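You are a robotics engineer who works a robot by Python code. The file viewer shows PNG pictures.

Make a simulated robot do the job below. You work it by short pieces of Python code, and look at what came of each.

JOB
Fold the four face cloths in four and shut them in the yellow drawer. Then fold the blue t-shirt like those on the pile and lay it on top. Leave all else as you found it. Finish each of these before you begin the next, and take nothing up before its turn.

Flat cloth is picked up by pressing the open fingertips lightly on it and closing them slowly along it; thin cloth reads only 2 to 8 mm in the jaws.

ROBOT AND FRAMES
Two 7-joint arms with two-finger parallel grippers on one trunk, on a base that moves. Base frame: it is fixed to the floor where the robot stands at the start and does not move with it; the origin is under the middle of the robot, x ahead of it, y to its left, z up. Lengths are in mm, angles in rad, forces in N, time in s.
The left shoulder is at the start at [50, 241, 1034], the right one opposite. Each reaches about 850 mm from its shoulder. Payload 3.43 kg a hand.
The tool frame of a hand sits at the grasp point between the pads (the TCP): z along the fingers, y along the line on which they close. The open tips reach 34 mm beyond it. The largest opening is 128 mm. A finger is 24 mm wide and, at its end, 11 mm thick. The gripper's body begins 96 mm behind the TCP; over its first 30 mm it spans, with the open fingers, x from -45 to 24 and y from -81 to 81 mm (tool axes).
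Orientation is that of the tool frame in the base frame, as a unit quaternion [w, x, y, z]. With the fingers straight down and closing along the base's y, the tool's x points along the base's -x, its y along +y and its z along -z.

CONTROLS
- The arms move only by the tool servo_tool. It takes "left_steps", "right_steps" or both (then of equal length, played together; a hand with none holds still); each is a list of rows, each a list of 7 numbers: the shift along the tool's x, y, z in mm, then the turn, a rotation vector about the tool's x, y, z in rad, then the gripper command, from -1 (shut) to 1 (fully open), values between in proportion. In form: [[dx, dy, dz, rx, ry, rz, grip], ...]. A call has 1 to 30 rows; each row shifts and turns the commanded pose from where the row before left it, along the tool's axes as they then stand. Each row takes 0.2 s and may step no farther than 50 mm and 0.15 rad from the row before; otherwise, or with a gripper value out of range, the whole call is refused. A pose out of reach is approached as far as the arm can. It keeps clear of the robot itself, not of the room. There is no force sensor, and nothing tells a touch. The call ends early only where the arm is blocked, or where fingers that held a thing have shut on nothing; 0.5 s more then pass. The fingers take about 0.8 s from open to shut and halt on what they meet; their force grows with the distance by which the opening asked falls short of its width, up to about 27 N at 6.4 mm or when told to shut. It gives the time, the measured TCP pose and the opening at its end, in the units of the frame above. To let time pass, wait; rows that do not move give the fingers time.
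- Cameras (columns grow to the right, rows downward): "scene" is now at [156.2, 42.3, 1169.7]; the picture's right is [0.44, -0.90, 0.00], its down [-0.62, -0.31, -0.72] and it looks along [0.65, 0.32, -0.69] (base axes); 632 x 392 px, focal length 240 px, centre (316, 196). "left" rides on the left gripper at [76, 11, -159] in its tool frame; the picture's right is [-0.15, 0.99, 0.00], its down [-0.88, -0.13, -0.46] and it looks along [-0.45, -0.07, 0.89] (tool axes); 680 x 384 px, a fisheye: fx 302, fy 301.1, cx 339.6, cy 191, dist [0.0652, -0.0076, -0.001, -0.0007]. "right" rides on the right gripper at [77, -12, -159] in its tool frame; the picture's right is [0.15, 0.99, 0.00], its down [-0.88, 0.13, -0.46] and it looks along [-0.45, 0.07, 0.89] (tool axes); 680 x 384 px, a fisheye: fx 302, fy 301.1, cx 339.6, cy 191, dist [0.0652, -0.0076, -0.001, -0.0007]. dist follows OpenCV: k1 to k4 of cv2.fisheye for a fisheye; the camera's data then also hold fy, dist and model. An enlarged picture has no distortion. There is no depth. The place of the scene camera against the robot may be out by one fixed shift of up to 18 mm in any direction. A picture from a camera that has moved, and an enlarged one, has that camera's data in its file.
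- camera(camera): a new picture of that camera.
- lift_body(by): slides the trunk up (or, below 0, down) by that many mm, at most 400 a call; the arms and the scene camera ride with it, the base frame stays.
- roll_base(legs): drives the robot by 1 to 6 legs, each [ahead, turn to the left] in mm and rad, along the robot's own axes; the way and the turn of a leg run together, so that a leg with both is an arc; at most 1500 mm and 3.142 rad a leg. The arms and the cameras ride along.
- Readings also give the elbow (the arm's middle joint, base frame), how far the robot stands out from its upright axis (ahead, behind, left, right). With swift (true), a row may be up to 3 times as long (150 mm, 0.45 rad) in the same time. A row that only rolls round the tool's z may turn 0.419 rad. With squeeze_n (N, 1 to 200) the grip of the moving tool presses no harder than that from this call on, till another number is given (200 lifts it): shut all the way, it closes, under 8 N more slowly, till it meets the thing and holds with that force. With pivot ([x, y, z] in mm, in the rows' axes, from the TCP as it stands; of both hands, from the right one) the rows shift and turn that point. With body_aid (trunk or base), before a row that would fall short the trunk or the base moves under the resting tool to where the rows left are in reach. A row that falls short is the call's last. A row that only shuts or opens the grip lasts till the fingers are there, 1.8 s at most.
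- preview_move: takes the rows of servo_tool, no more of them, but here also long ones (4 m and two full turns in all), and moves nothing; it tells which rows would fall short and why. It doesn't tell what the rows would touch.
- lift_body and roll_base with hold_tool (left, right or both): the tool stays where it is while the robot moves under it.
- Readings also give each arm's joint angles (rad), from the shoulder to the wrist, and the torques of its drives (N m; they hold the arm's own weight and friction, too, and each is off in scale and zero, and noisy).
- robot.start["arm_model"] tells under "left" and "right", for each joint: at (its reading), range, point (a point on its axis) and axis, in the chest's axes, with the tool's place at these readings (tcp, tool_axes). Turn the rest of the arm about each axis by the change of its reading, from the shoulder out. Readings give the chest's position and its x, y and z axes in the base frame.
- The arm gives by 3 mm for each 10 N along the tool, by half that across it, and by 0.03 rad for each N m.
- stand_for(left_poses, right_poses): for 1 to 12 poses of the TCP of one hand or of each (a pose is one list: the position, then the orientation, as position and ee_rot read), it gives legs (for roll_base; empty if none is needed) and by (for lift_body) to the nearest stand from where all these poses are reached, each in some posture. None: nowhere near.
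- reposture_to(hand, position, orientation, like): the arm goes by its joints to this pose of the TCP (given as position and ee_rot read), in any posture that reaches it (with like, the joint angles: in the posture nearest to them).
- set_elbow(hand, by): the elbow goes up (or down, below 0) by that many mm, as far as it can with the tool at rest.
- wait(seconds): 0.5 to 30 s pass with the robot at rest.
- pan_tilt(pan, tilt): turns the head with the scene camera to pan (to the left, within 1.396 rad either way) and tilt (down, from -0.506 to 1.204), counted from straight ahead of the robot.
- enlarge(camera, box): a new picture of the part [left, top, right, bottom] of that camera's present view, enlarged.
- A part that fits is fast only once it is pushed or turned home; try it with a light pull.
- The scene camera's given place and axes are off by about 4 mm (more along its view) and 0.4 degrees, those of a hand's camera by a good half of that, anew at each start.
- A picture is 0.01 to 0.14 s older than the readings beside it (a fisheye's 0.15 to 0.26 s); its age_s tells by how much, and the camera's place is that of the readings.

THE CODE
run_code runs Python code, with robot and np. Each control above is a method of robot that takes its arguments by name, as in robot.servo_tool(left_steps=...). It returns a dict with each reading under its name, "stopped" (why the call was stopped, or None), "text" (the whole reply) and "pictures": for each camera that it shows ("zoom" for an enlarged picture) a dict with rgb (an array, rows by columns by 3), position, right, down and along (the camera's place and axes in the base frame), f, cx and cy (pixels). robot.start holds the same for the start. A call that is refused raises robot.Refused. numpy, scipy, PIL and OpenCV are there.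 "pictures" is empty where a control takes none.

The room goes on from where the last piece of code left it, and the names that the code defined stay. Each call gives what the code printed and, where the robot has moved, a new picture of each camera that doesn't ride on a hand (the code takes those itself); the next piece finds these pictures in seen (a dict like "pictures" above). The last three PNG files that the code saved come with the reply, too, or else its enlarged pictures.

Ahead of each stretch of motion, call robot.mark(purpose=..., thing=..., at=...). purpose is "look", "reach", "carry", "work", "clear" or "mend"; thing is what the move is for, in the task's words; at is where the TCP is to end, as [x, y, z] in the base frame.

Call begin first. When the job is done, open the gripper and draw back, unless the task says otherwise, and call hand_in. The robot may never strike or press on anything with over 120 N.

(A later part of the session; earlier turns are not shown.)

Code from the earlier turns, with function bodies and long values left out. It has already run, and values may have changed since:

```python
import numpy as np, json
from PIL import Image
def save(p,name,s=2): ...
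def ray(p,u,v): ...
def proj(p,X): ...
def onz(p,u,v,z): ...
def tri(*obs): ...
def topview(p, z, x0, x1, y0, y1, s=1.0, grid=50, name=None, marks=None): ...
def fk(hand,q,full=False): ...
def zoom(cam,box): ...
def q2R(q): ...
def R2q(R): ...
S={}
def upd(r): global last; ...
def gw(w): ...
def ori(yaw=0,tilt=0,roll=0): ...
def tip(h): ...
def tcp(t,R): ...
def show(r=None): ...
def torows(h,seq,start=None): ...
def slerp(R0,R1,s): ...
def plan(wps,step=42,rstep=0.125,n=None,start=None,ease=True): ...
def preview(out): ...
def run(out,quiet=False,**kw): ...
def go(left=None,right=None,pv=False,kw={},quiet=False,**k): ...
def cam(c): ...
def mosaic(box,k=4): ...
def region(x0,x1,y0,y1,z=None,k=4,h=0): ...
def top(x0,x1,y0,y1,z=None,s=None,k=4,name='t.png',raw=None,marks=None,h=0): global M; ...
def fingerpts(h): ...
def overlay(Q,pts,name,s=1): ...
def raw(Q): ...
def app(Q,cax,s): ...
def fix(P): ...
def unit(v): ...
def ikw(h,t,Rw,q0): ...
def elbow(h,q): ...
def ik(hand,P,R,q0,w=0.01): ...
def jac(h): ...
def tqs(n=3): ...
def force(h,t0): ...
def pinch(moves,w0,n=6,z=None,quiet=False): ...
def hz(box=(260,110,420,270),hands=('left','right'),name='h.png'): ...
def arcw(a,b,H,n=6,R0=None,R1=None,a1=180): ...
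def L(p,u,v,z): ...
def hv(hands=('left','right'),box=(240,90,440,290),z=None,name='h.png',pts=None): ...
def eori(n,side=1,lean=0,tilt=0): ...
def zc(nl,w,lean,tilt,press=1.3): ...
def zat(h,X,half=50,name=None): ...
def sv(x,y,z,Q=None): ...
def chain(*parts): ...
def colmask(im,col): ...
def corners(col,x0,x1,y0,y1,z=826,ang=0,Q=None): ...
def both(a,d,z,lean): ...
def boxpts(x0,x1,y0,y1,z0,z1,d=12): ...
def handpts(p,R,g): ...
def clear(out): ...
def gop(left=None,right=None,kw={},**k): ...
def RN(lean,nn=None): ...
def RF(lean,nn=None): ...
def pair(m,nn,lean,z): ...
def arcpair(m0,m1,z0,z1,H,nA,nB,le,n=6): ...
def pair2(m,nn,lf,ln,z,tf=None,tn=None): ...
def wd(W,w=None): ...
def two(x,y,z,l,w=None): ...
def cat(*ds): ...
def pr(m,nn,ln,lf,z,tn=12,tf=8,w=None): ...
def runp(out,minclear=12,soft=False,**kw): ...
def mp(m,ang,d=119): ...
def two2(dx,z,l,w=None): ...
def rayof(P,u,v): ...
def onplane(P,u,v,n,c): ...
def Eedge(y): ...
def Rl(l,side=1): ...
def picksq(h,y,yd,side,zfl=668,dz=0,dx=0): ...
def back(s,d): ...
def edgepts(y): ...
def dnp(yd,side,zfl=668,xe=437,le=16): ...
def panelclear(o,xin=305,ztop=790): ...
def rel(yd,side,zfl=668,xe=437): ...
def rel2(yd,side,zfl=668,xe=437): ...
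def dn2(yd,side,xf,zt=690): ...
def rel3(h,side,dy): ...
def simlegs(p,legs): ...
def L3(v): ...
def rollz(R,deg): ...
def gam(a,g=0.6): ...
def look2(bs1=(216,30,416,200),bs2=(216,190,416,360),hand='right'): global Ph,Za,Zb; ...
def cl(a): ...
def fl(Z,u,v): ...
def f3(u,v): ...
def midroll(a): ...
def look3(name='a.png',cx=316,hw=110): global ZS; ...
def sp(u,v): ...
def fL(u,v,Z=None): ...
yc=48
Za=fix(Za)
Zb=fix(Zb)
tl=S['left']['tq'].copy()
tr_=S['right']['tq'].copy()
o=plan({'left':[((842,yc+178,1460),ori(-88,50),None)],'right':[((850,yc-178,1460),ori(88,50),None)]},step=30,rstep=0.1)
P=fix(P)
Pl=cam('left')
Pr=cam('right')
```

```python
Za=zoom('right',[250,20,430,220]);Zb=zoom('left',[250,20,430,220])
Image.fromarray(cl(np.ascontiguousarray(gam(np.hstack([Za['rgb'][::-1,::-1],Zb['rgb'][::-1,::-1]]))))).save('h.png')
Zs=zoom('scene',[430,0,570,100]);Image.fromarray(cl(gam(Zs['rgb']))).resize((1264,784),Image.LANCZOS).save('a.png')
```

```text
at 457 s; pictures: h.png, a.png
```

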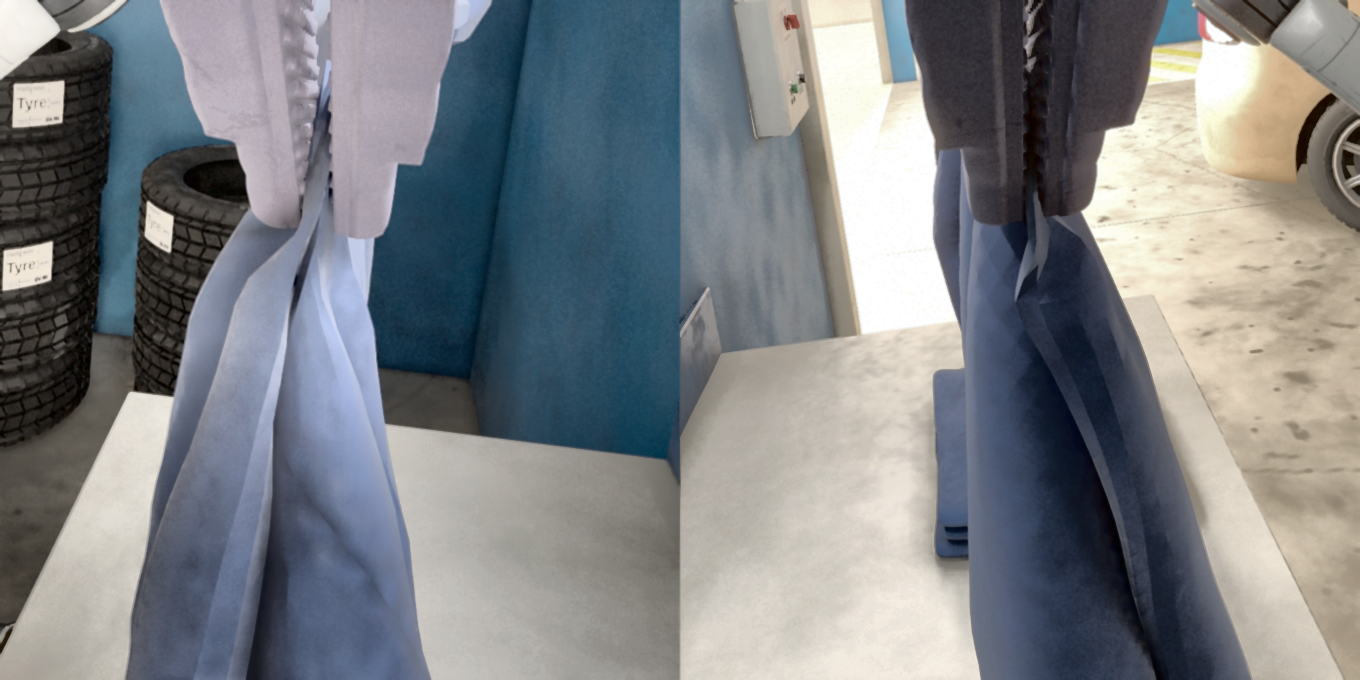

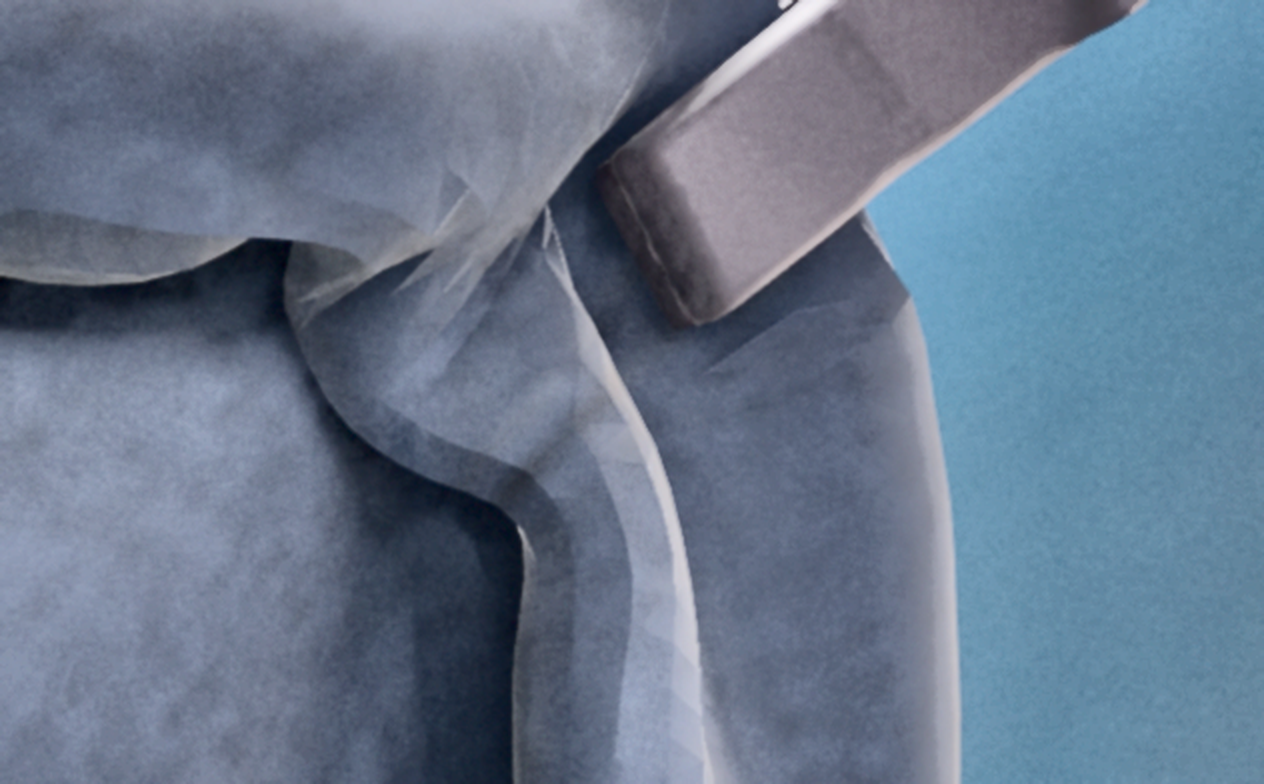

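```python
robot.mark(purpose='mend',thing='blue t-shirt',at=[880,10,1230])
RgR=ori(34,60);zr=RgR[:,2];tg=np.array([900,12,1235.])
o=chain(({'left':[((875,170,1495),ori(-68,55),None),((903,103,1525),ori(-48,58),None)],'right':[((865,-85,1370),ori(62,56),None),(tg,RgR,None)]},dict(step=30,rstep=.11)),
        ({'left':[(None,None,None)],'right':[(tg-8*zr,RgR,50)]},dict(n=3,ease=False)),
        ({'left':[(None,None,None)],'right':[(np.array([822,-62,1268.]),RgR,54)]},dict(step=30)))
print([round(np.linalg.norm((a[0]+34*a[1][:,2])-(b[0]+34*b[1][:,2]))) for a,b in zip(o['left'],o['right'])])
runp(o)
r=upd(robot.wait(seconds=1.0))
P=cam('scene');Image.fromarray(cl(gam(P['rgb']))).resize((1264,784),Image.LANCZOS).save('a.png');P=fix(P)
Zr3=zoom('right',[225,65,455,275]);Image.fromarray(cl(np.ascontiguousarray(gam(Zr3['rgb'])[::-1,::-1]))).resize((1020,1020),Image.LANCZOS).save('h.png')
```

```text
[342, 329, 315, 300, 288, 278, 273, 273, 278, 285, 294, 304, 303, 302, 301, 301, 303, 306, 311, 316]
clear (214, 11, 1236)
t 461.8 stopped None base [369.2, 48.5, 0.024] chest z 1221.0
  left tip [ 902.8  103.7 1526. ] z [ 0.56 -0.64 -0.53] y [0.75 0.66 0.  ] w 3.0 el [ 582.  402. 1456.] q [ 2.52  0.43 -1.62  0.95  2.29 -1.32 -0.1 ]
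  right tip [ 820.7  -62.  1267.8] z [ 0.72  0.48 -0.5 ] y [-0.56  0.83 -0.  ] w 53.3 el [ 512. -465. 1346.] q [ 2.63  1.14 -1.92  2.36  1.6  -0.9   0.84]
  rows 20 err {'left': array([0.1, 0.9, 1.1]), 'right': array([-1.3, -0. , -0.2])}
at 465 s; pictures: scene, a.png, h.png
```

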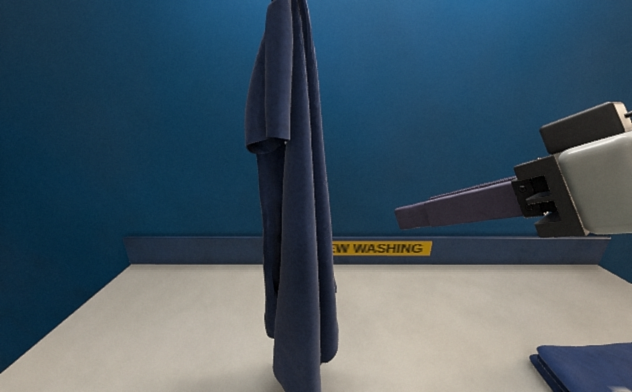

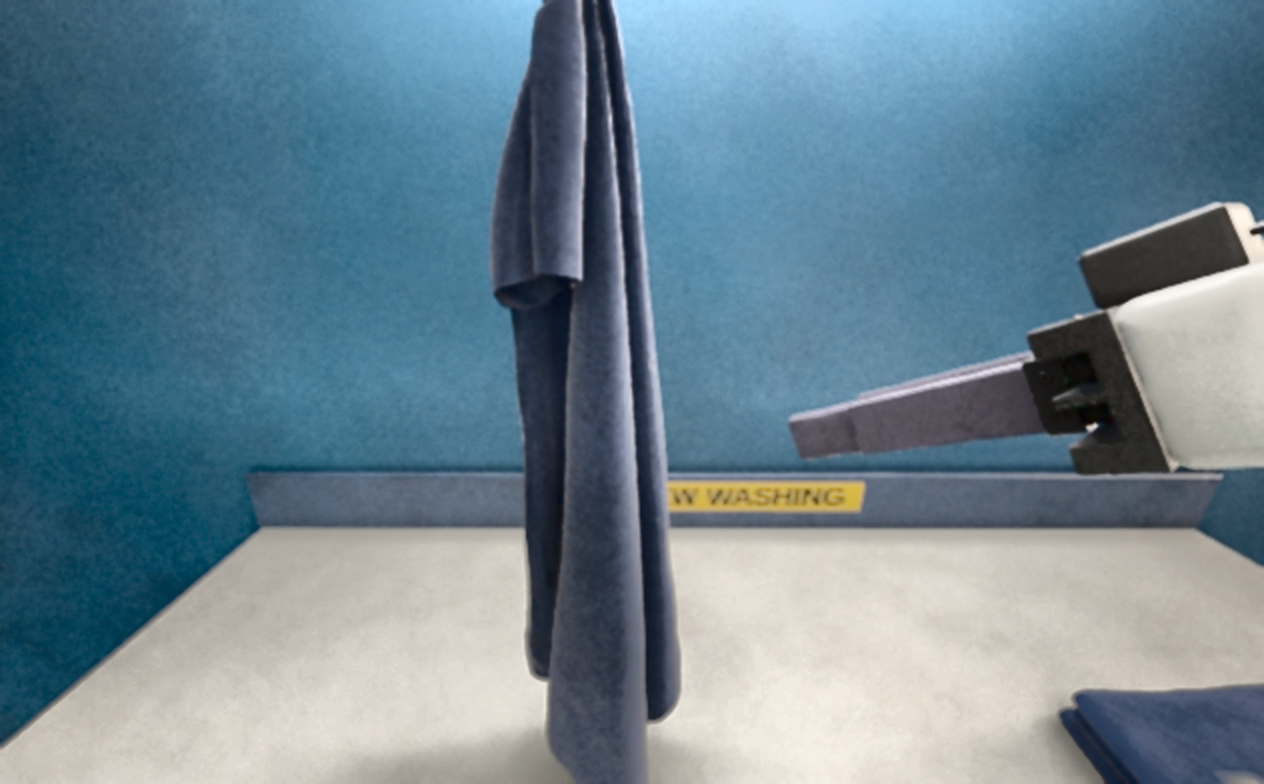

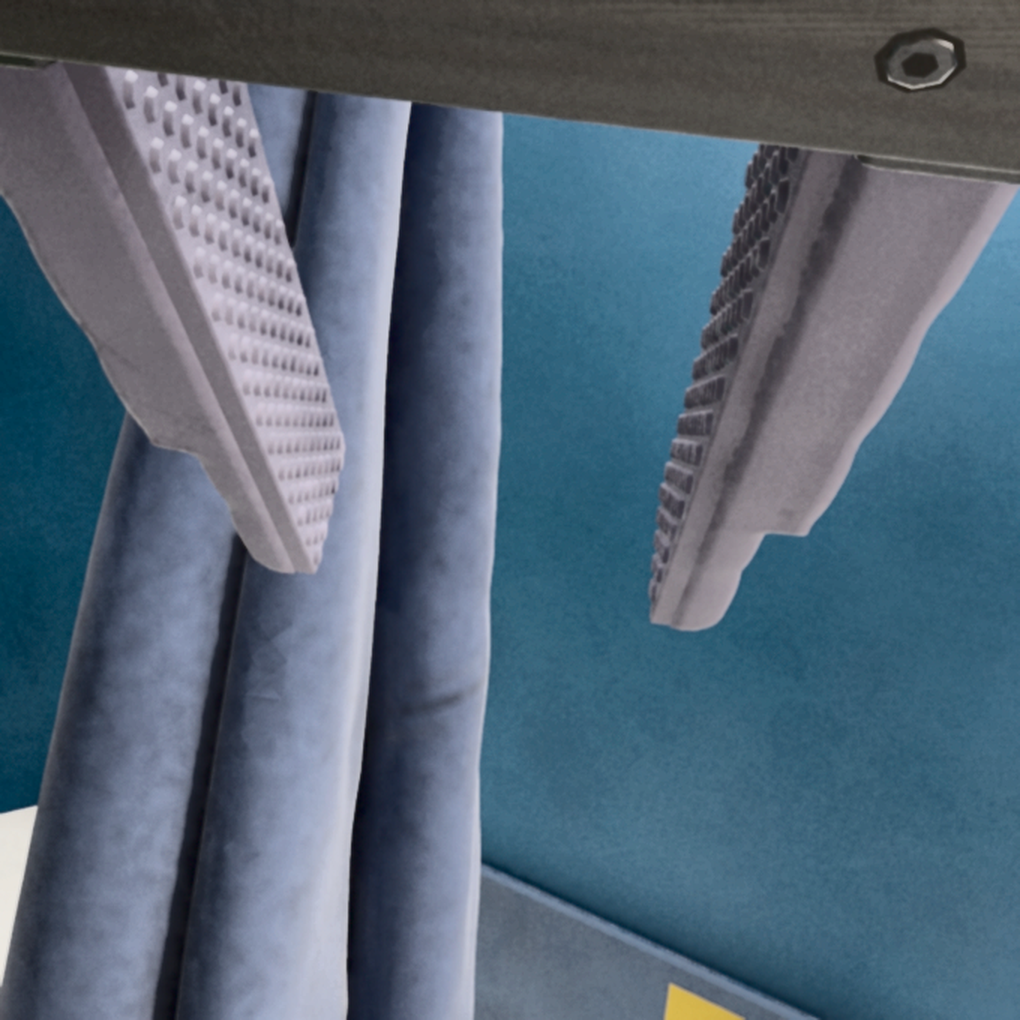

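```python
Zb=zoom('scene',[230,262,400,392]);Image.fromarray(cl(gam(Zb['rgb']))).resize((1264,784),Image.LANCZOS).save('a.png');Zb=fix(Zb)
Zr4=zoom('right',[300,0,480,130]);Image.fromarray(cl(np.ascontiguousarray(gam(Zr4['rgb'])[::-1,::-1]))).resize((1020,1020),Image.LANCZOS).save('h.png')
Pr=cam('right');Image.fromarray(gam(Pr['rgb'][::-1,::-1])).resize((1360,768),Image.LANCZOS).save('b.png')
```

```text
at 465 s; pictures: a.png, h.png, b.png
```

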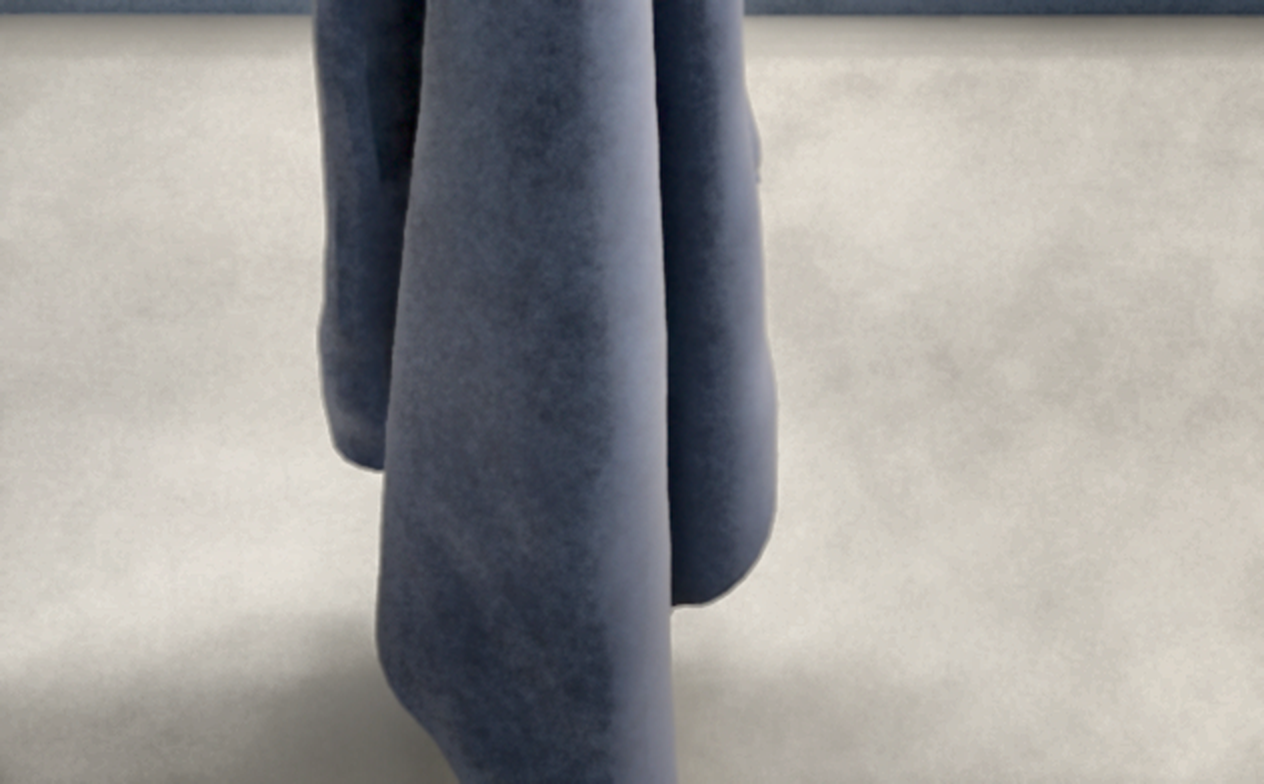

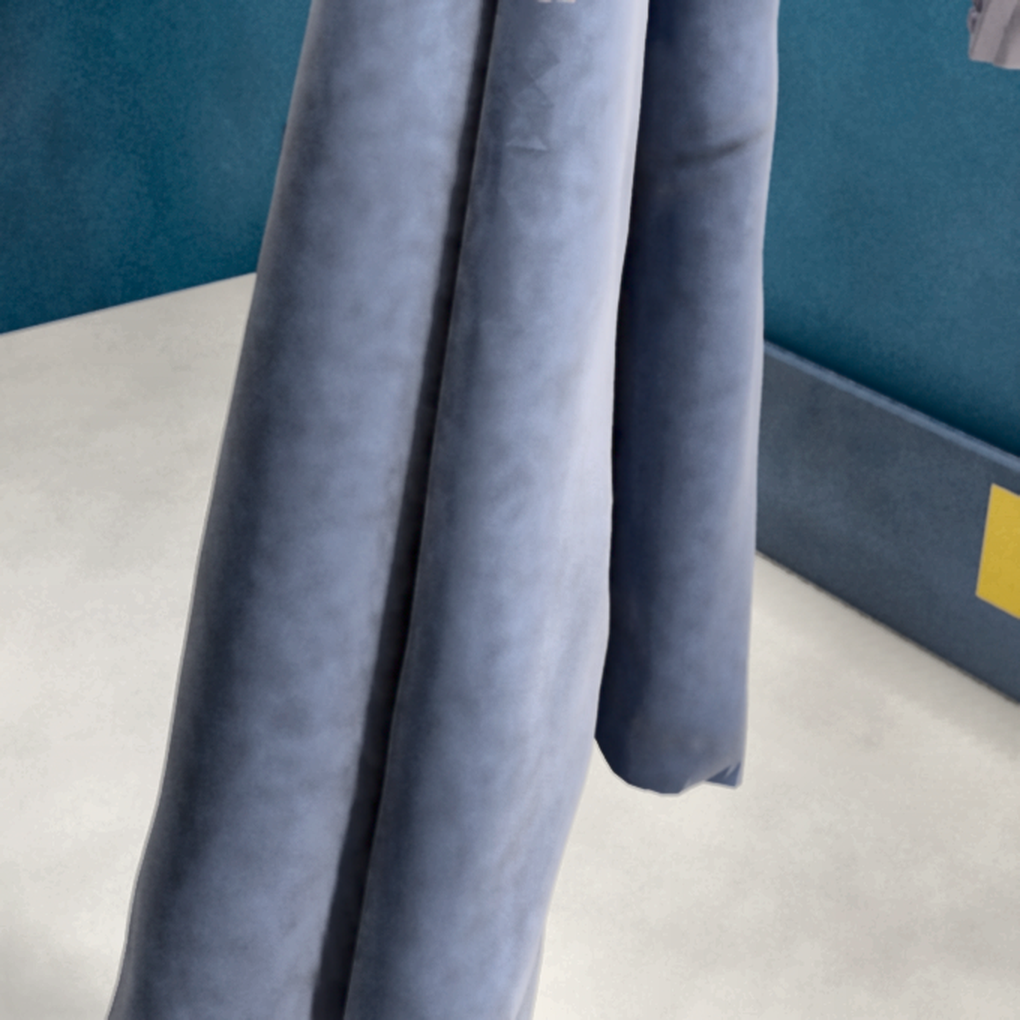

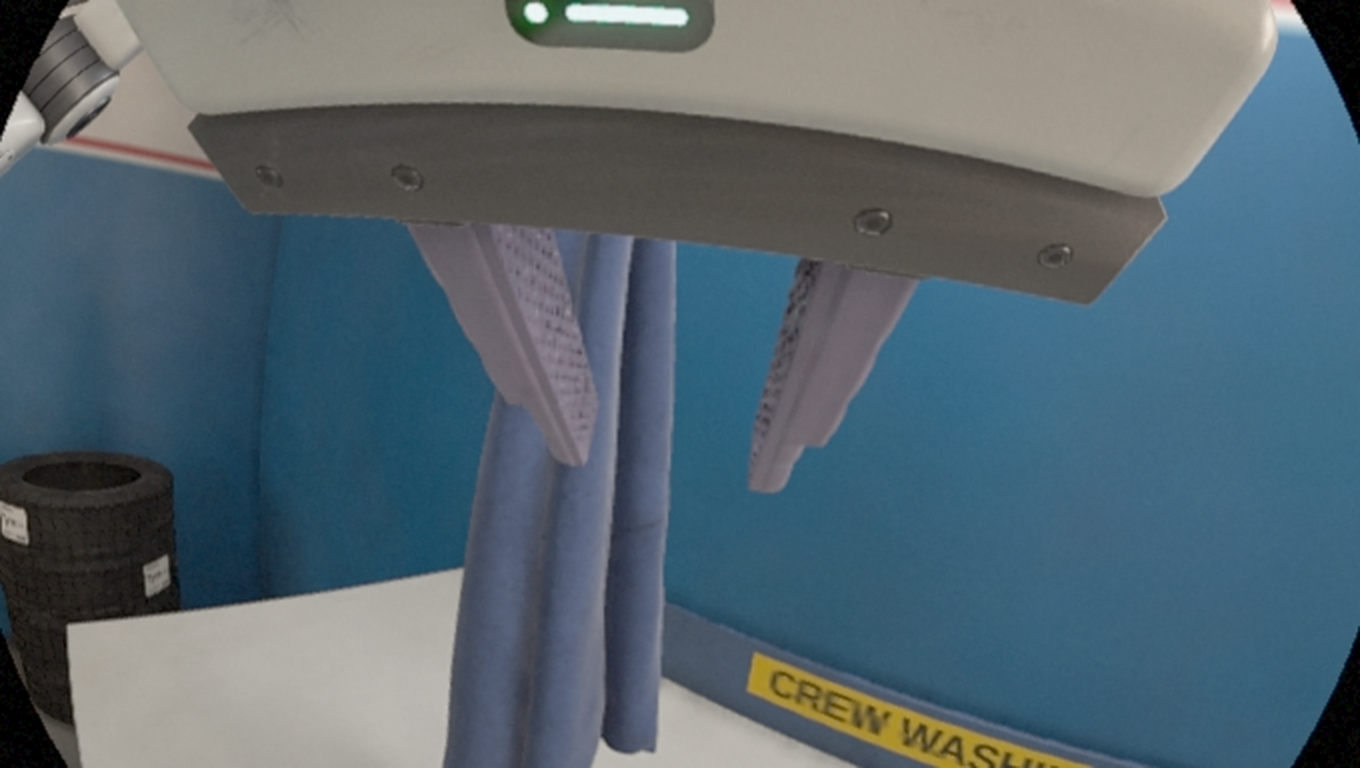

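```python
c,res=tri(fL(740,785,Zr4),(Zb,760/2,182/2));print('cuff',c,res)
print('armhole',[onplane(*fL(765,133,Zr4),[1,0,0],x).round() for x in (920,950,980)])
r=upd(robot.pan_tilt(pan=0.05,tilt=0.7))
Zb2=zat('scene',np.array([890,95,900.]),55);Image.fromarray(cl(gam(Zb2['rgb']))).resize((1264,784),Image.LANCZOS).save('a.png')
```

```text
cuff [ 953.6   23.6 1022.2] [0.3, 0.3]
armhole [array([ 920.,   17., 1204.]), array([ 950.,   41., 1193.]), array([ 980.,   64., 1183.])]
at 466 s; pictures: scene, a.png
```

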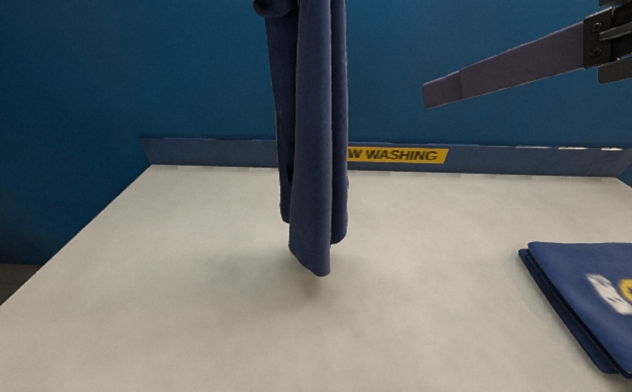

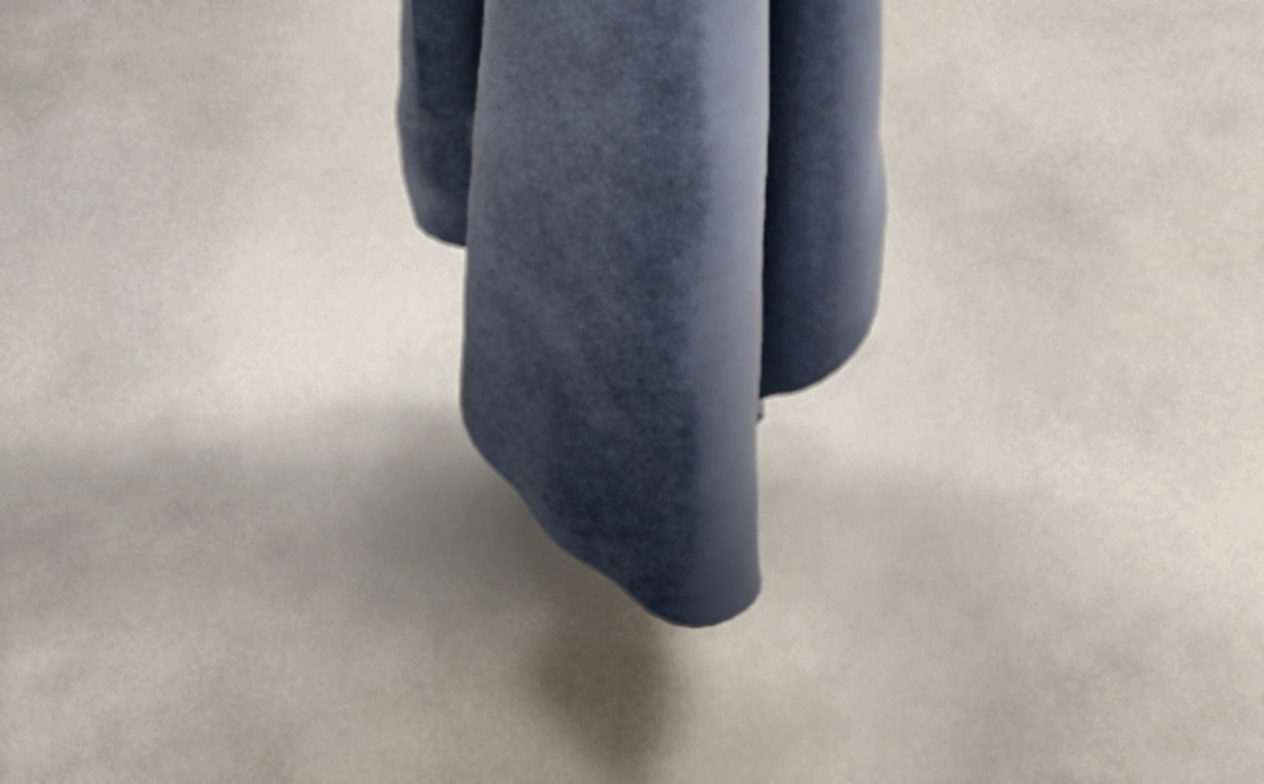

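```python
R1=rollz(ori(-54,56),68)
RgR=ori(58,60)
gop(left=[((885,110,1525),R1,None)],right=[((815,-80,1245),RgR,54)],step=30,rstep=0.13)
r=upd(robot.wait(seconds=1.5))
Zr3=zoom('right',[235,65,445,275]);Image.fromarray(cl(np.ascontiguousarray(gam(Zr3['rgb'])[::-1,::-1]))).resize((1020,1020),Image.LANCZOS).save('h.png')
Za=zat('scene',np.array([880,50,1200.]),70);Image.fromarray(cl(gam(Za['rgb']))).resize((1264,784),Image.LANCZOS).save('a.png')
```

```text
clear (281, 0, 1246)
t 468.8 stopped None base [369.2, 48.5, 0.024] chest z 1219.8
  left tip [ 884.7  109.7 1525.4] z [ 0.49 -0.67 -0.56] y [ 0.61 -0.2   0.77] w 3.0 el [ 597.  402. 1444.] q [ 2.44  0.42 -1.41  0.89  2.2  -1.46 -1.33]
  right tip [ 815.   -80.7 1245.4] z [ 0.45  0.74 -0.5 ] y [-0.85  0.53  0.  ] w 53.3 el [ 501. -489. 1282.] q [ 2.39  1.34 -1.87  2.16  2.16 -0.84 -0.16]
  rows 11 err {'left': array([-0.5, -0.4,  0.4]), 'right': array([ 0.1, -0.7,  0.4])}
at 471 s; pictures: scene, h.png, a.png
```

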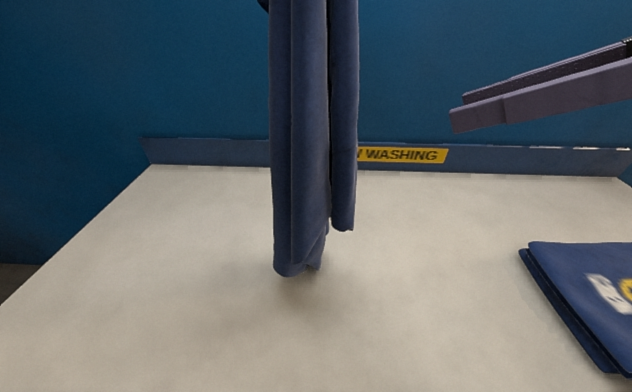

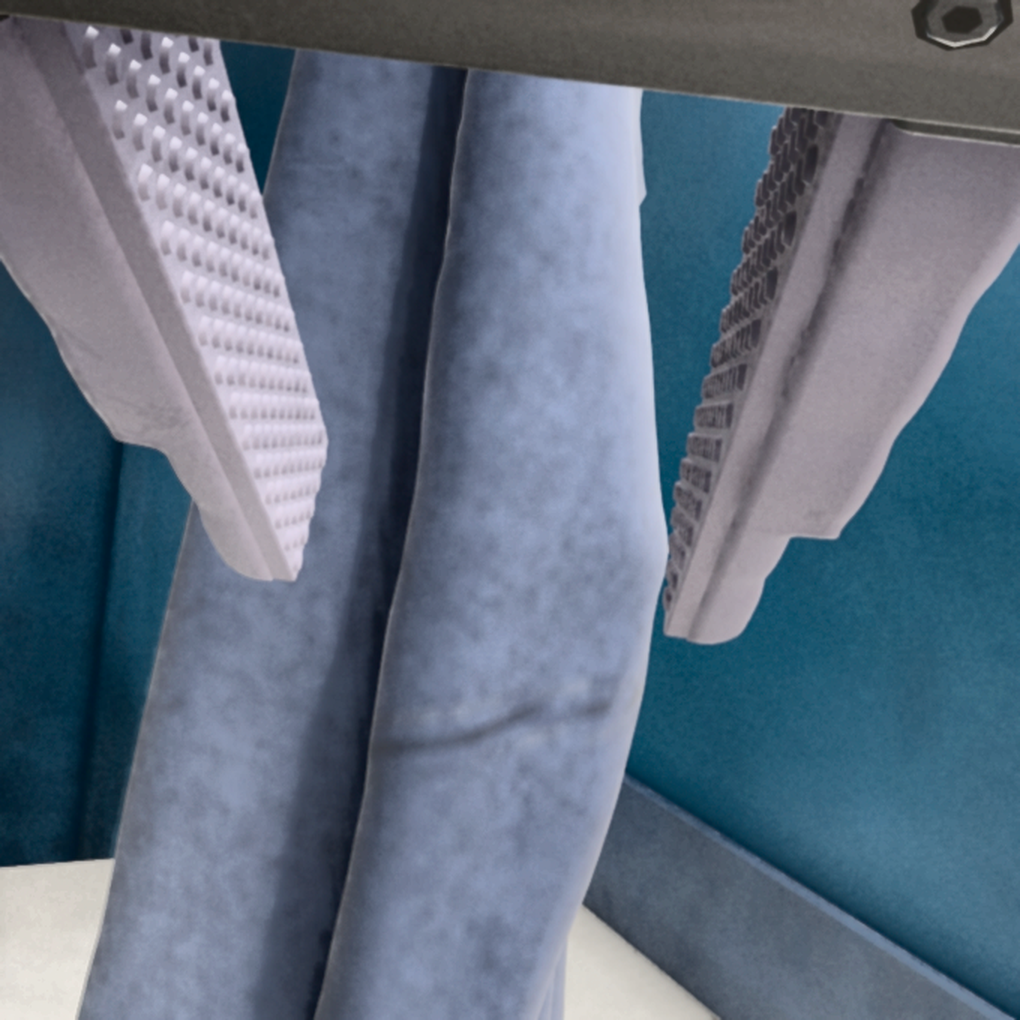

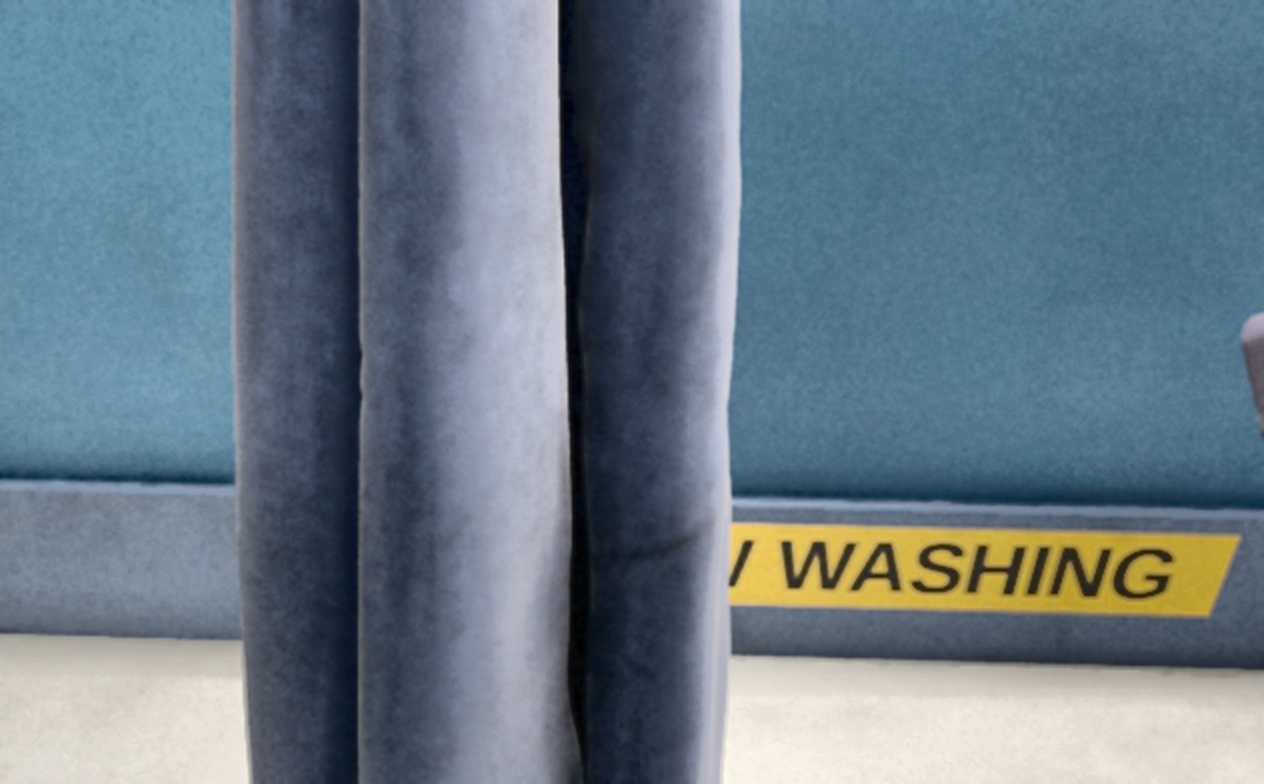

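```python
print(tri(fL(535,712,Zr3),(Za,712/2,523/2)),tri(fL(385,745,Zr3),(Za,600/2,553/2)))
R1=rollz(ori(-56,54),128)
RgR=ori(72,58)
gop(left=[((885,110,1525),R1,None)],right=[((835,-75,1243),RgR,54)],step=30,rstep=0.14)
r=upd(robot.wait(seconds=1.5))
Zr3=zoom('right',[235,65,445,275]);Image.fromarray(cl(np.ascontiguousarray(gam(Zr3['rgb'])[::-1,::-1]))).resize((1020,1020),Image.LANCZOS).save('h.png')
Za=zat('scene',np.array([860,50,1200.]),55);Image.fromarray(cl(gam(Za['rgb']))).resize((1264,784),Image.LANCZOS).save('a.png')
```

```text
(array([ 882.5,   25.8, 1172.7]), [10.1, 10.1]) (array([ 861.2,   56.9, 1163. ]), [0.6, 0.6])
clear (313, 9, 1247)
t 473.2 stopped None base [369.2, 48.5, 0.024] chest z 1221.7
  left tip [ 885.   110.  1524.8] z [ 0.45 -0.67 -0.59] y [-0.25 -0.73  0.64] w 3.0 el [ 612.  384. 1441.] q [ 2.38  0.36 -1.26  0.78  2.1  -1.58 -2.43]
  right tip [ 834.5  -74.8 1242.5] z [ 0.26  0.81 -0.53] y [-0.95  0.31 -0.  ] w 53.3 el [ 540. -474. 1297.] q [ 2.22  1.2  -1.81  1.9   2.44 -0.96 -0.6 ]
  rows 10 err {'left': array([ 0.2,  0.1, -0.2]), 'right': array([-0.6,  0.2, -0.5])}
at 477 s; pictures: scene, h.png, a.png
```

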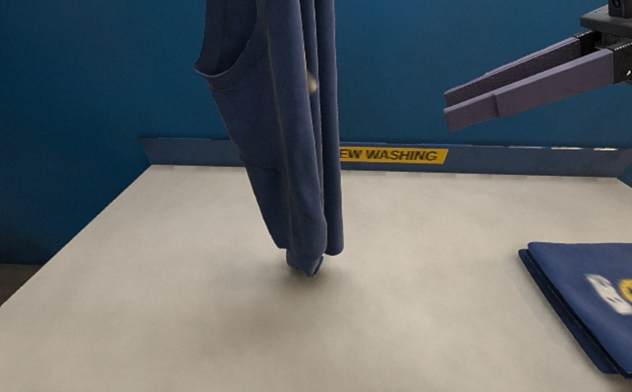

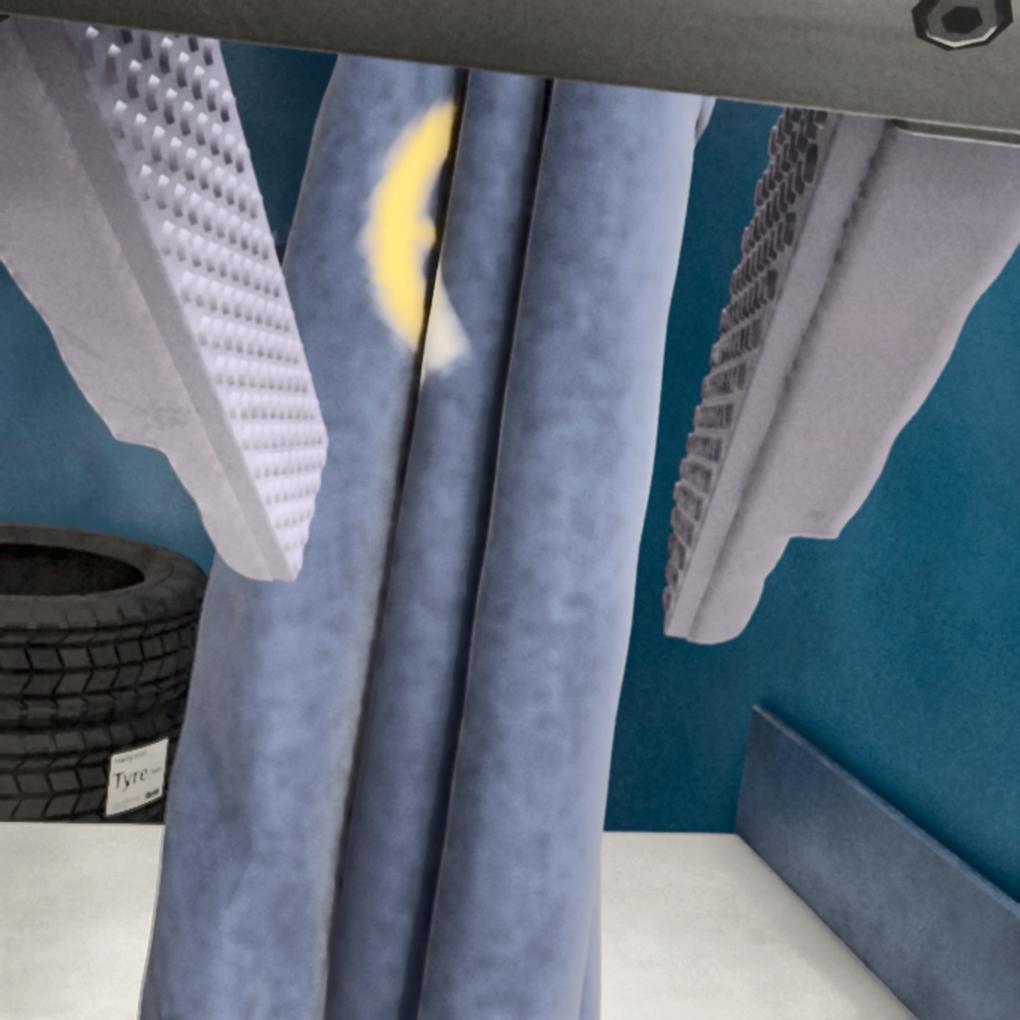

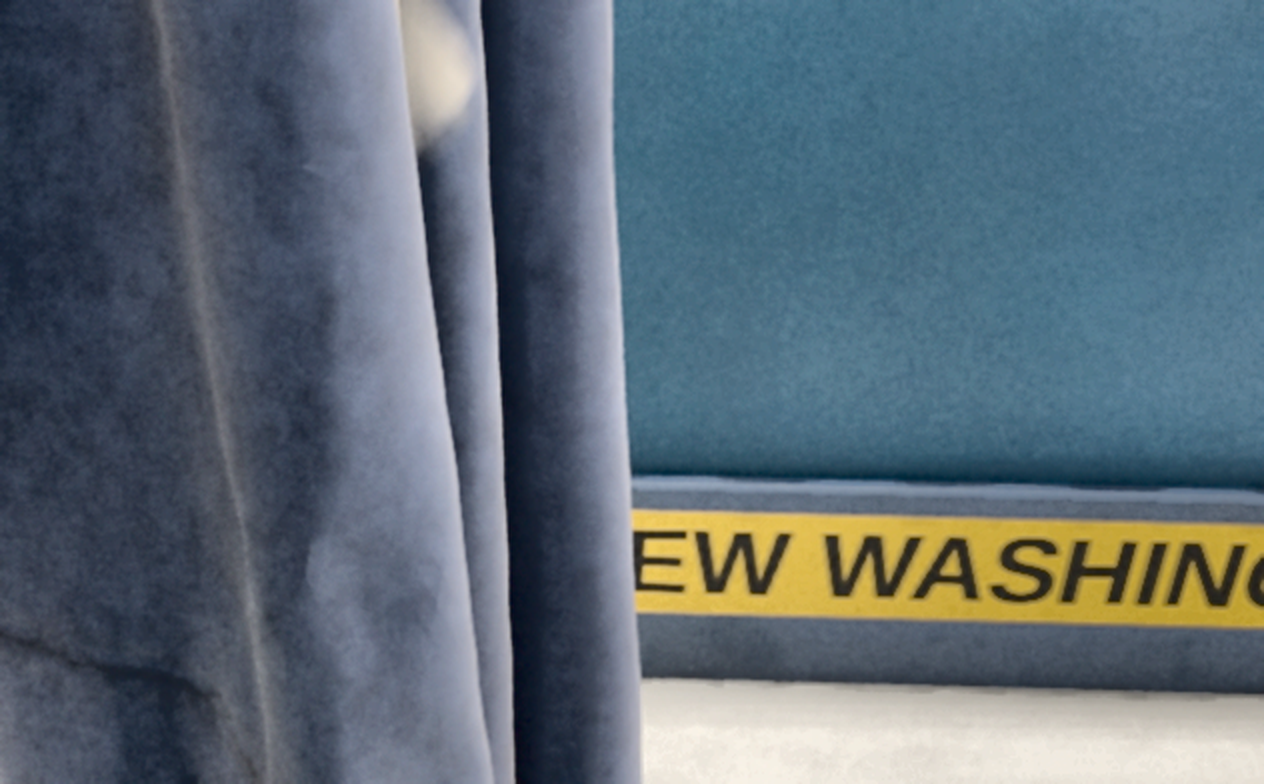

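```python
R1=rollz(ori(4,52),122)
RgR=ori(40,58)
o=plan({'left':[((900,105,1520),R1,None)],'right':[((800,-45,1240),RgR,54)]},step=30,rstep=0.11)
runp(o)
r=upd(robot.wait(seconds=1.5))
Zr3=zoom('right',[235,65,445,275]);Image.fromarray(cl(np.ascontiguousarray(gam(Zr3['rgb'])[::-1,::-1]))).resize((1020,1020),Image.LANCZOS).save('h.png')
Za=zat('scene',np.array([860,90,1190.]),55);Image.fromarray(cl(gam(Za['rgb']))).resize((1264,784),Image.LANCZOS).save('a.png')
```

```text
clear (254, 11, 1248)
t 479.4 stopped None base [369.2, 48.4, 0.024] chest z 1220.8
  left tip [ 900.2  105.  1519.7] z [ 0.79  0.06 -0.61] y [ 0.55 -0.49  0.67] w 3.0 el [ 557.  285. 1497.] q [ 2.67  0.04 -1.7   0.84  1.76 -1.64 -1.31]
  right tip [ 801.2  -45.5 1240.4] z [ 0.65  0.54 -0.53] y [-0.64  0.77  0.  ] w 53.3 el [ 512. -468. 1340.] q [ 2.62  1.16 -1.97  2.41  1.64 -0.83  0.76]
  rows 12 err {'left': array([ 0. , -0.1, -0.5]), 'right': array([ 1.1, -0.5,  0.3])}
at 481 s; pictures: scene, h.png, a.png
```

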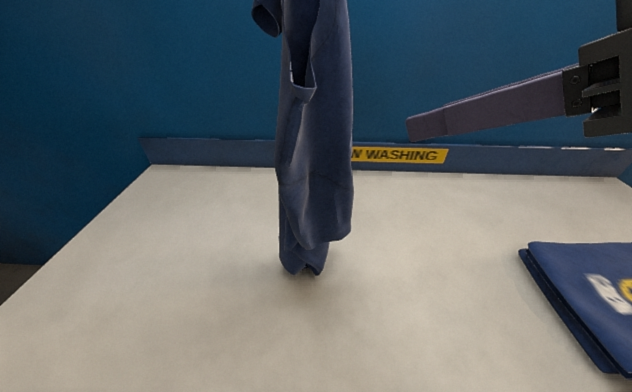

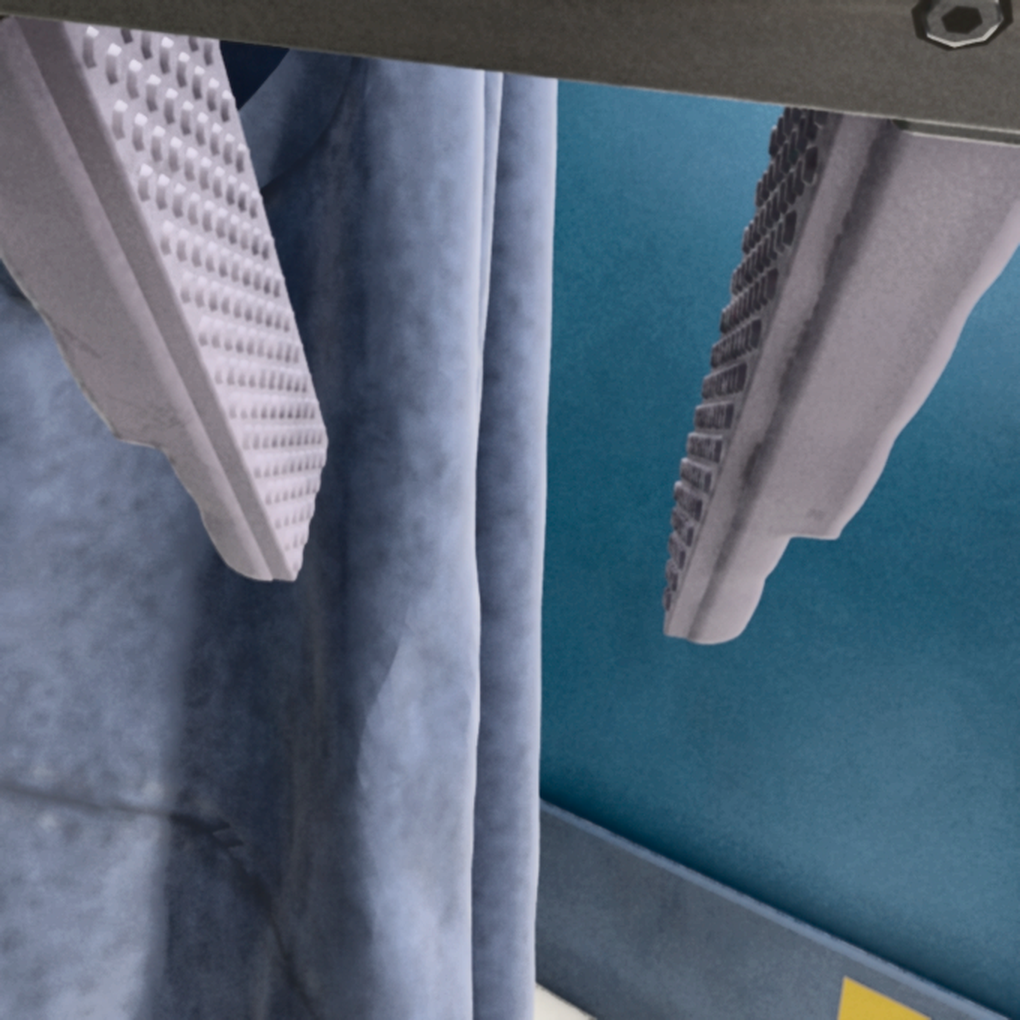

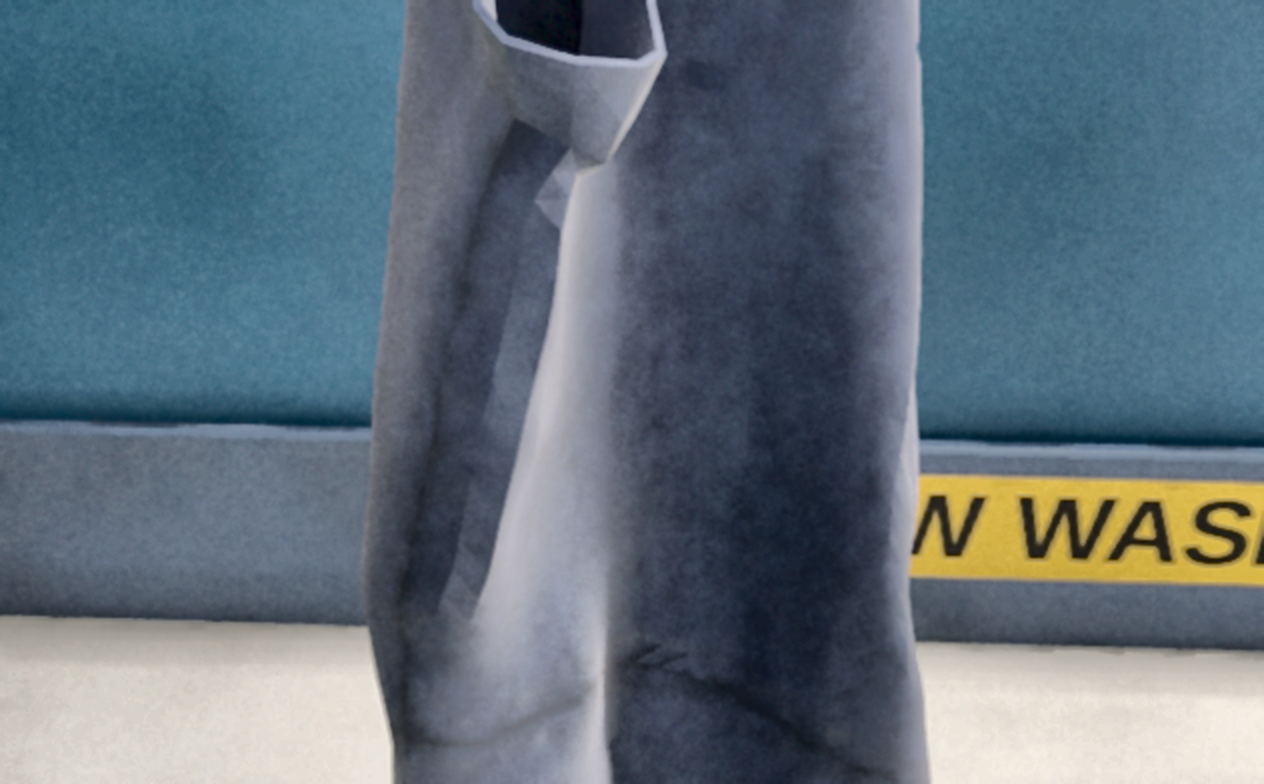

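```python
Zr3=zoom('right',[380,40,560,220]);Image.fromarray(cl(np.ascontiguousarray(gam(Zr3['rgb'])[::-1,::-1]))).resize((1020,1020),Image.LANCZOS).save('h.png')
Za=zoom('scene',[235,130,375,217]);Image.fromarray(cl(gam(Za['rgb']))).resize((1264,784),Image.LANCZOS).save('a.png');Za=fix(Za)
```

```text
at 481 s; pictures: h.png, a.png
```

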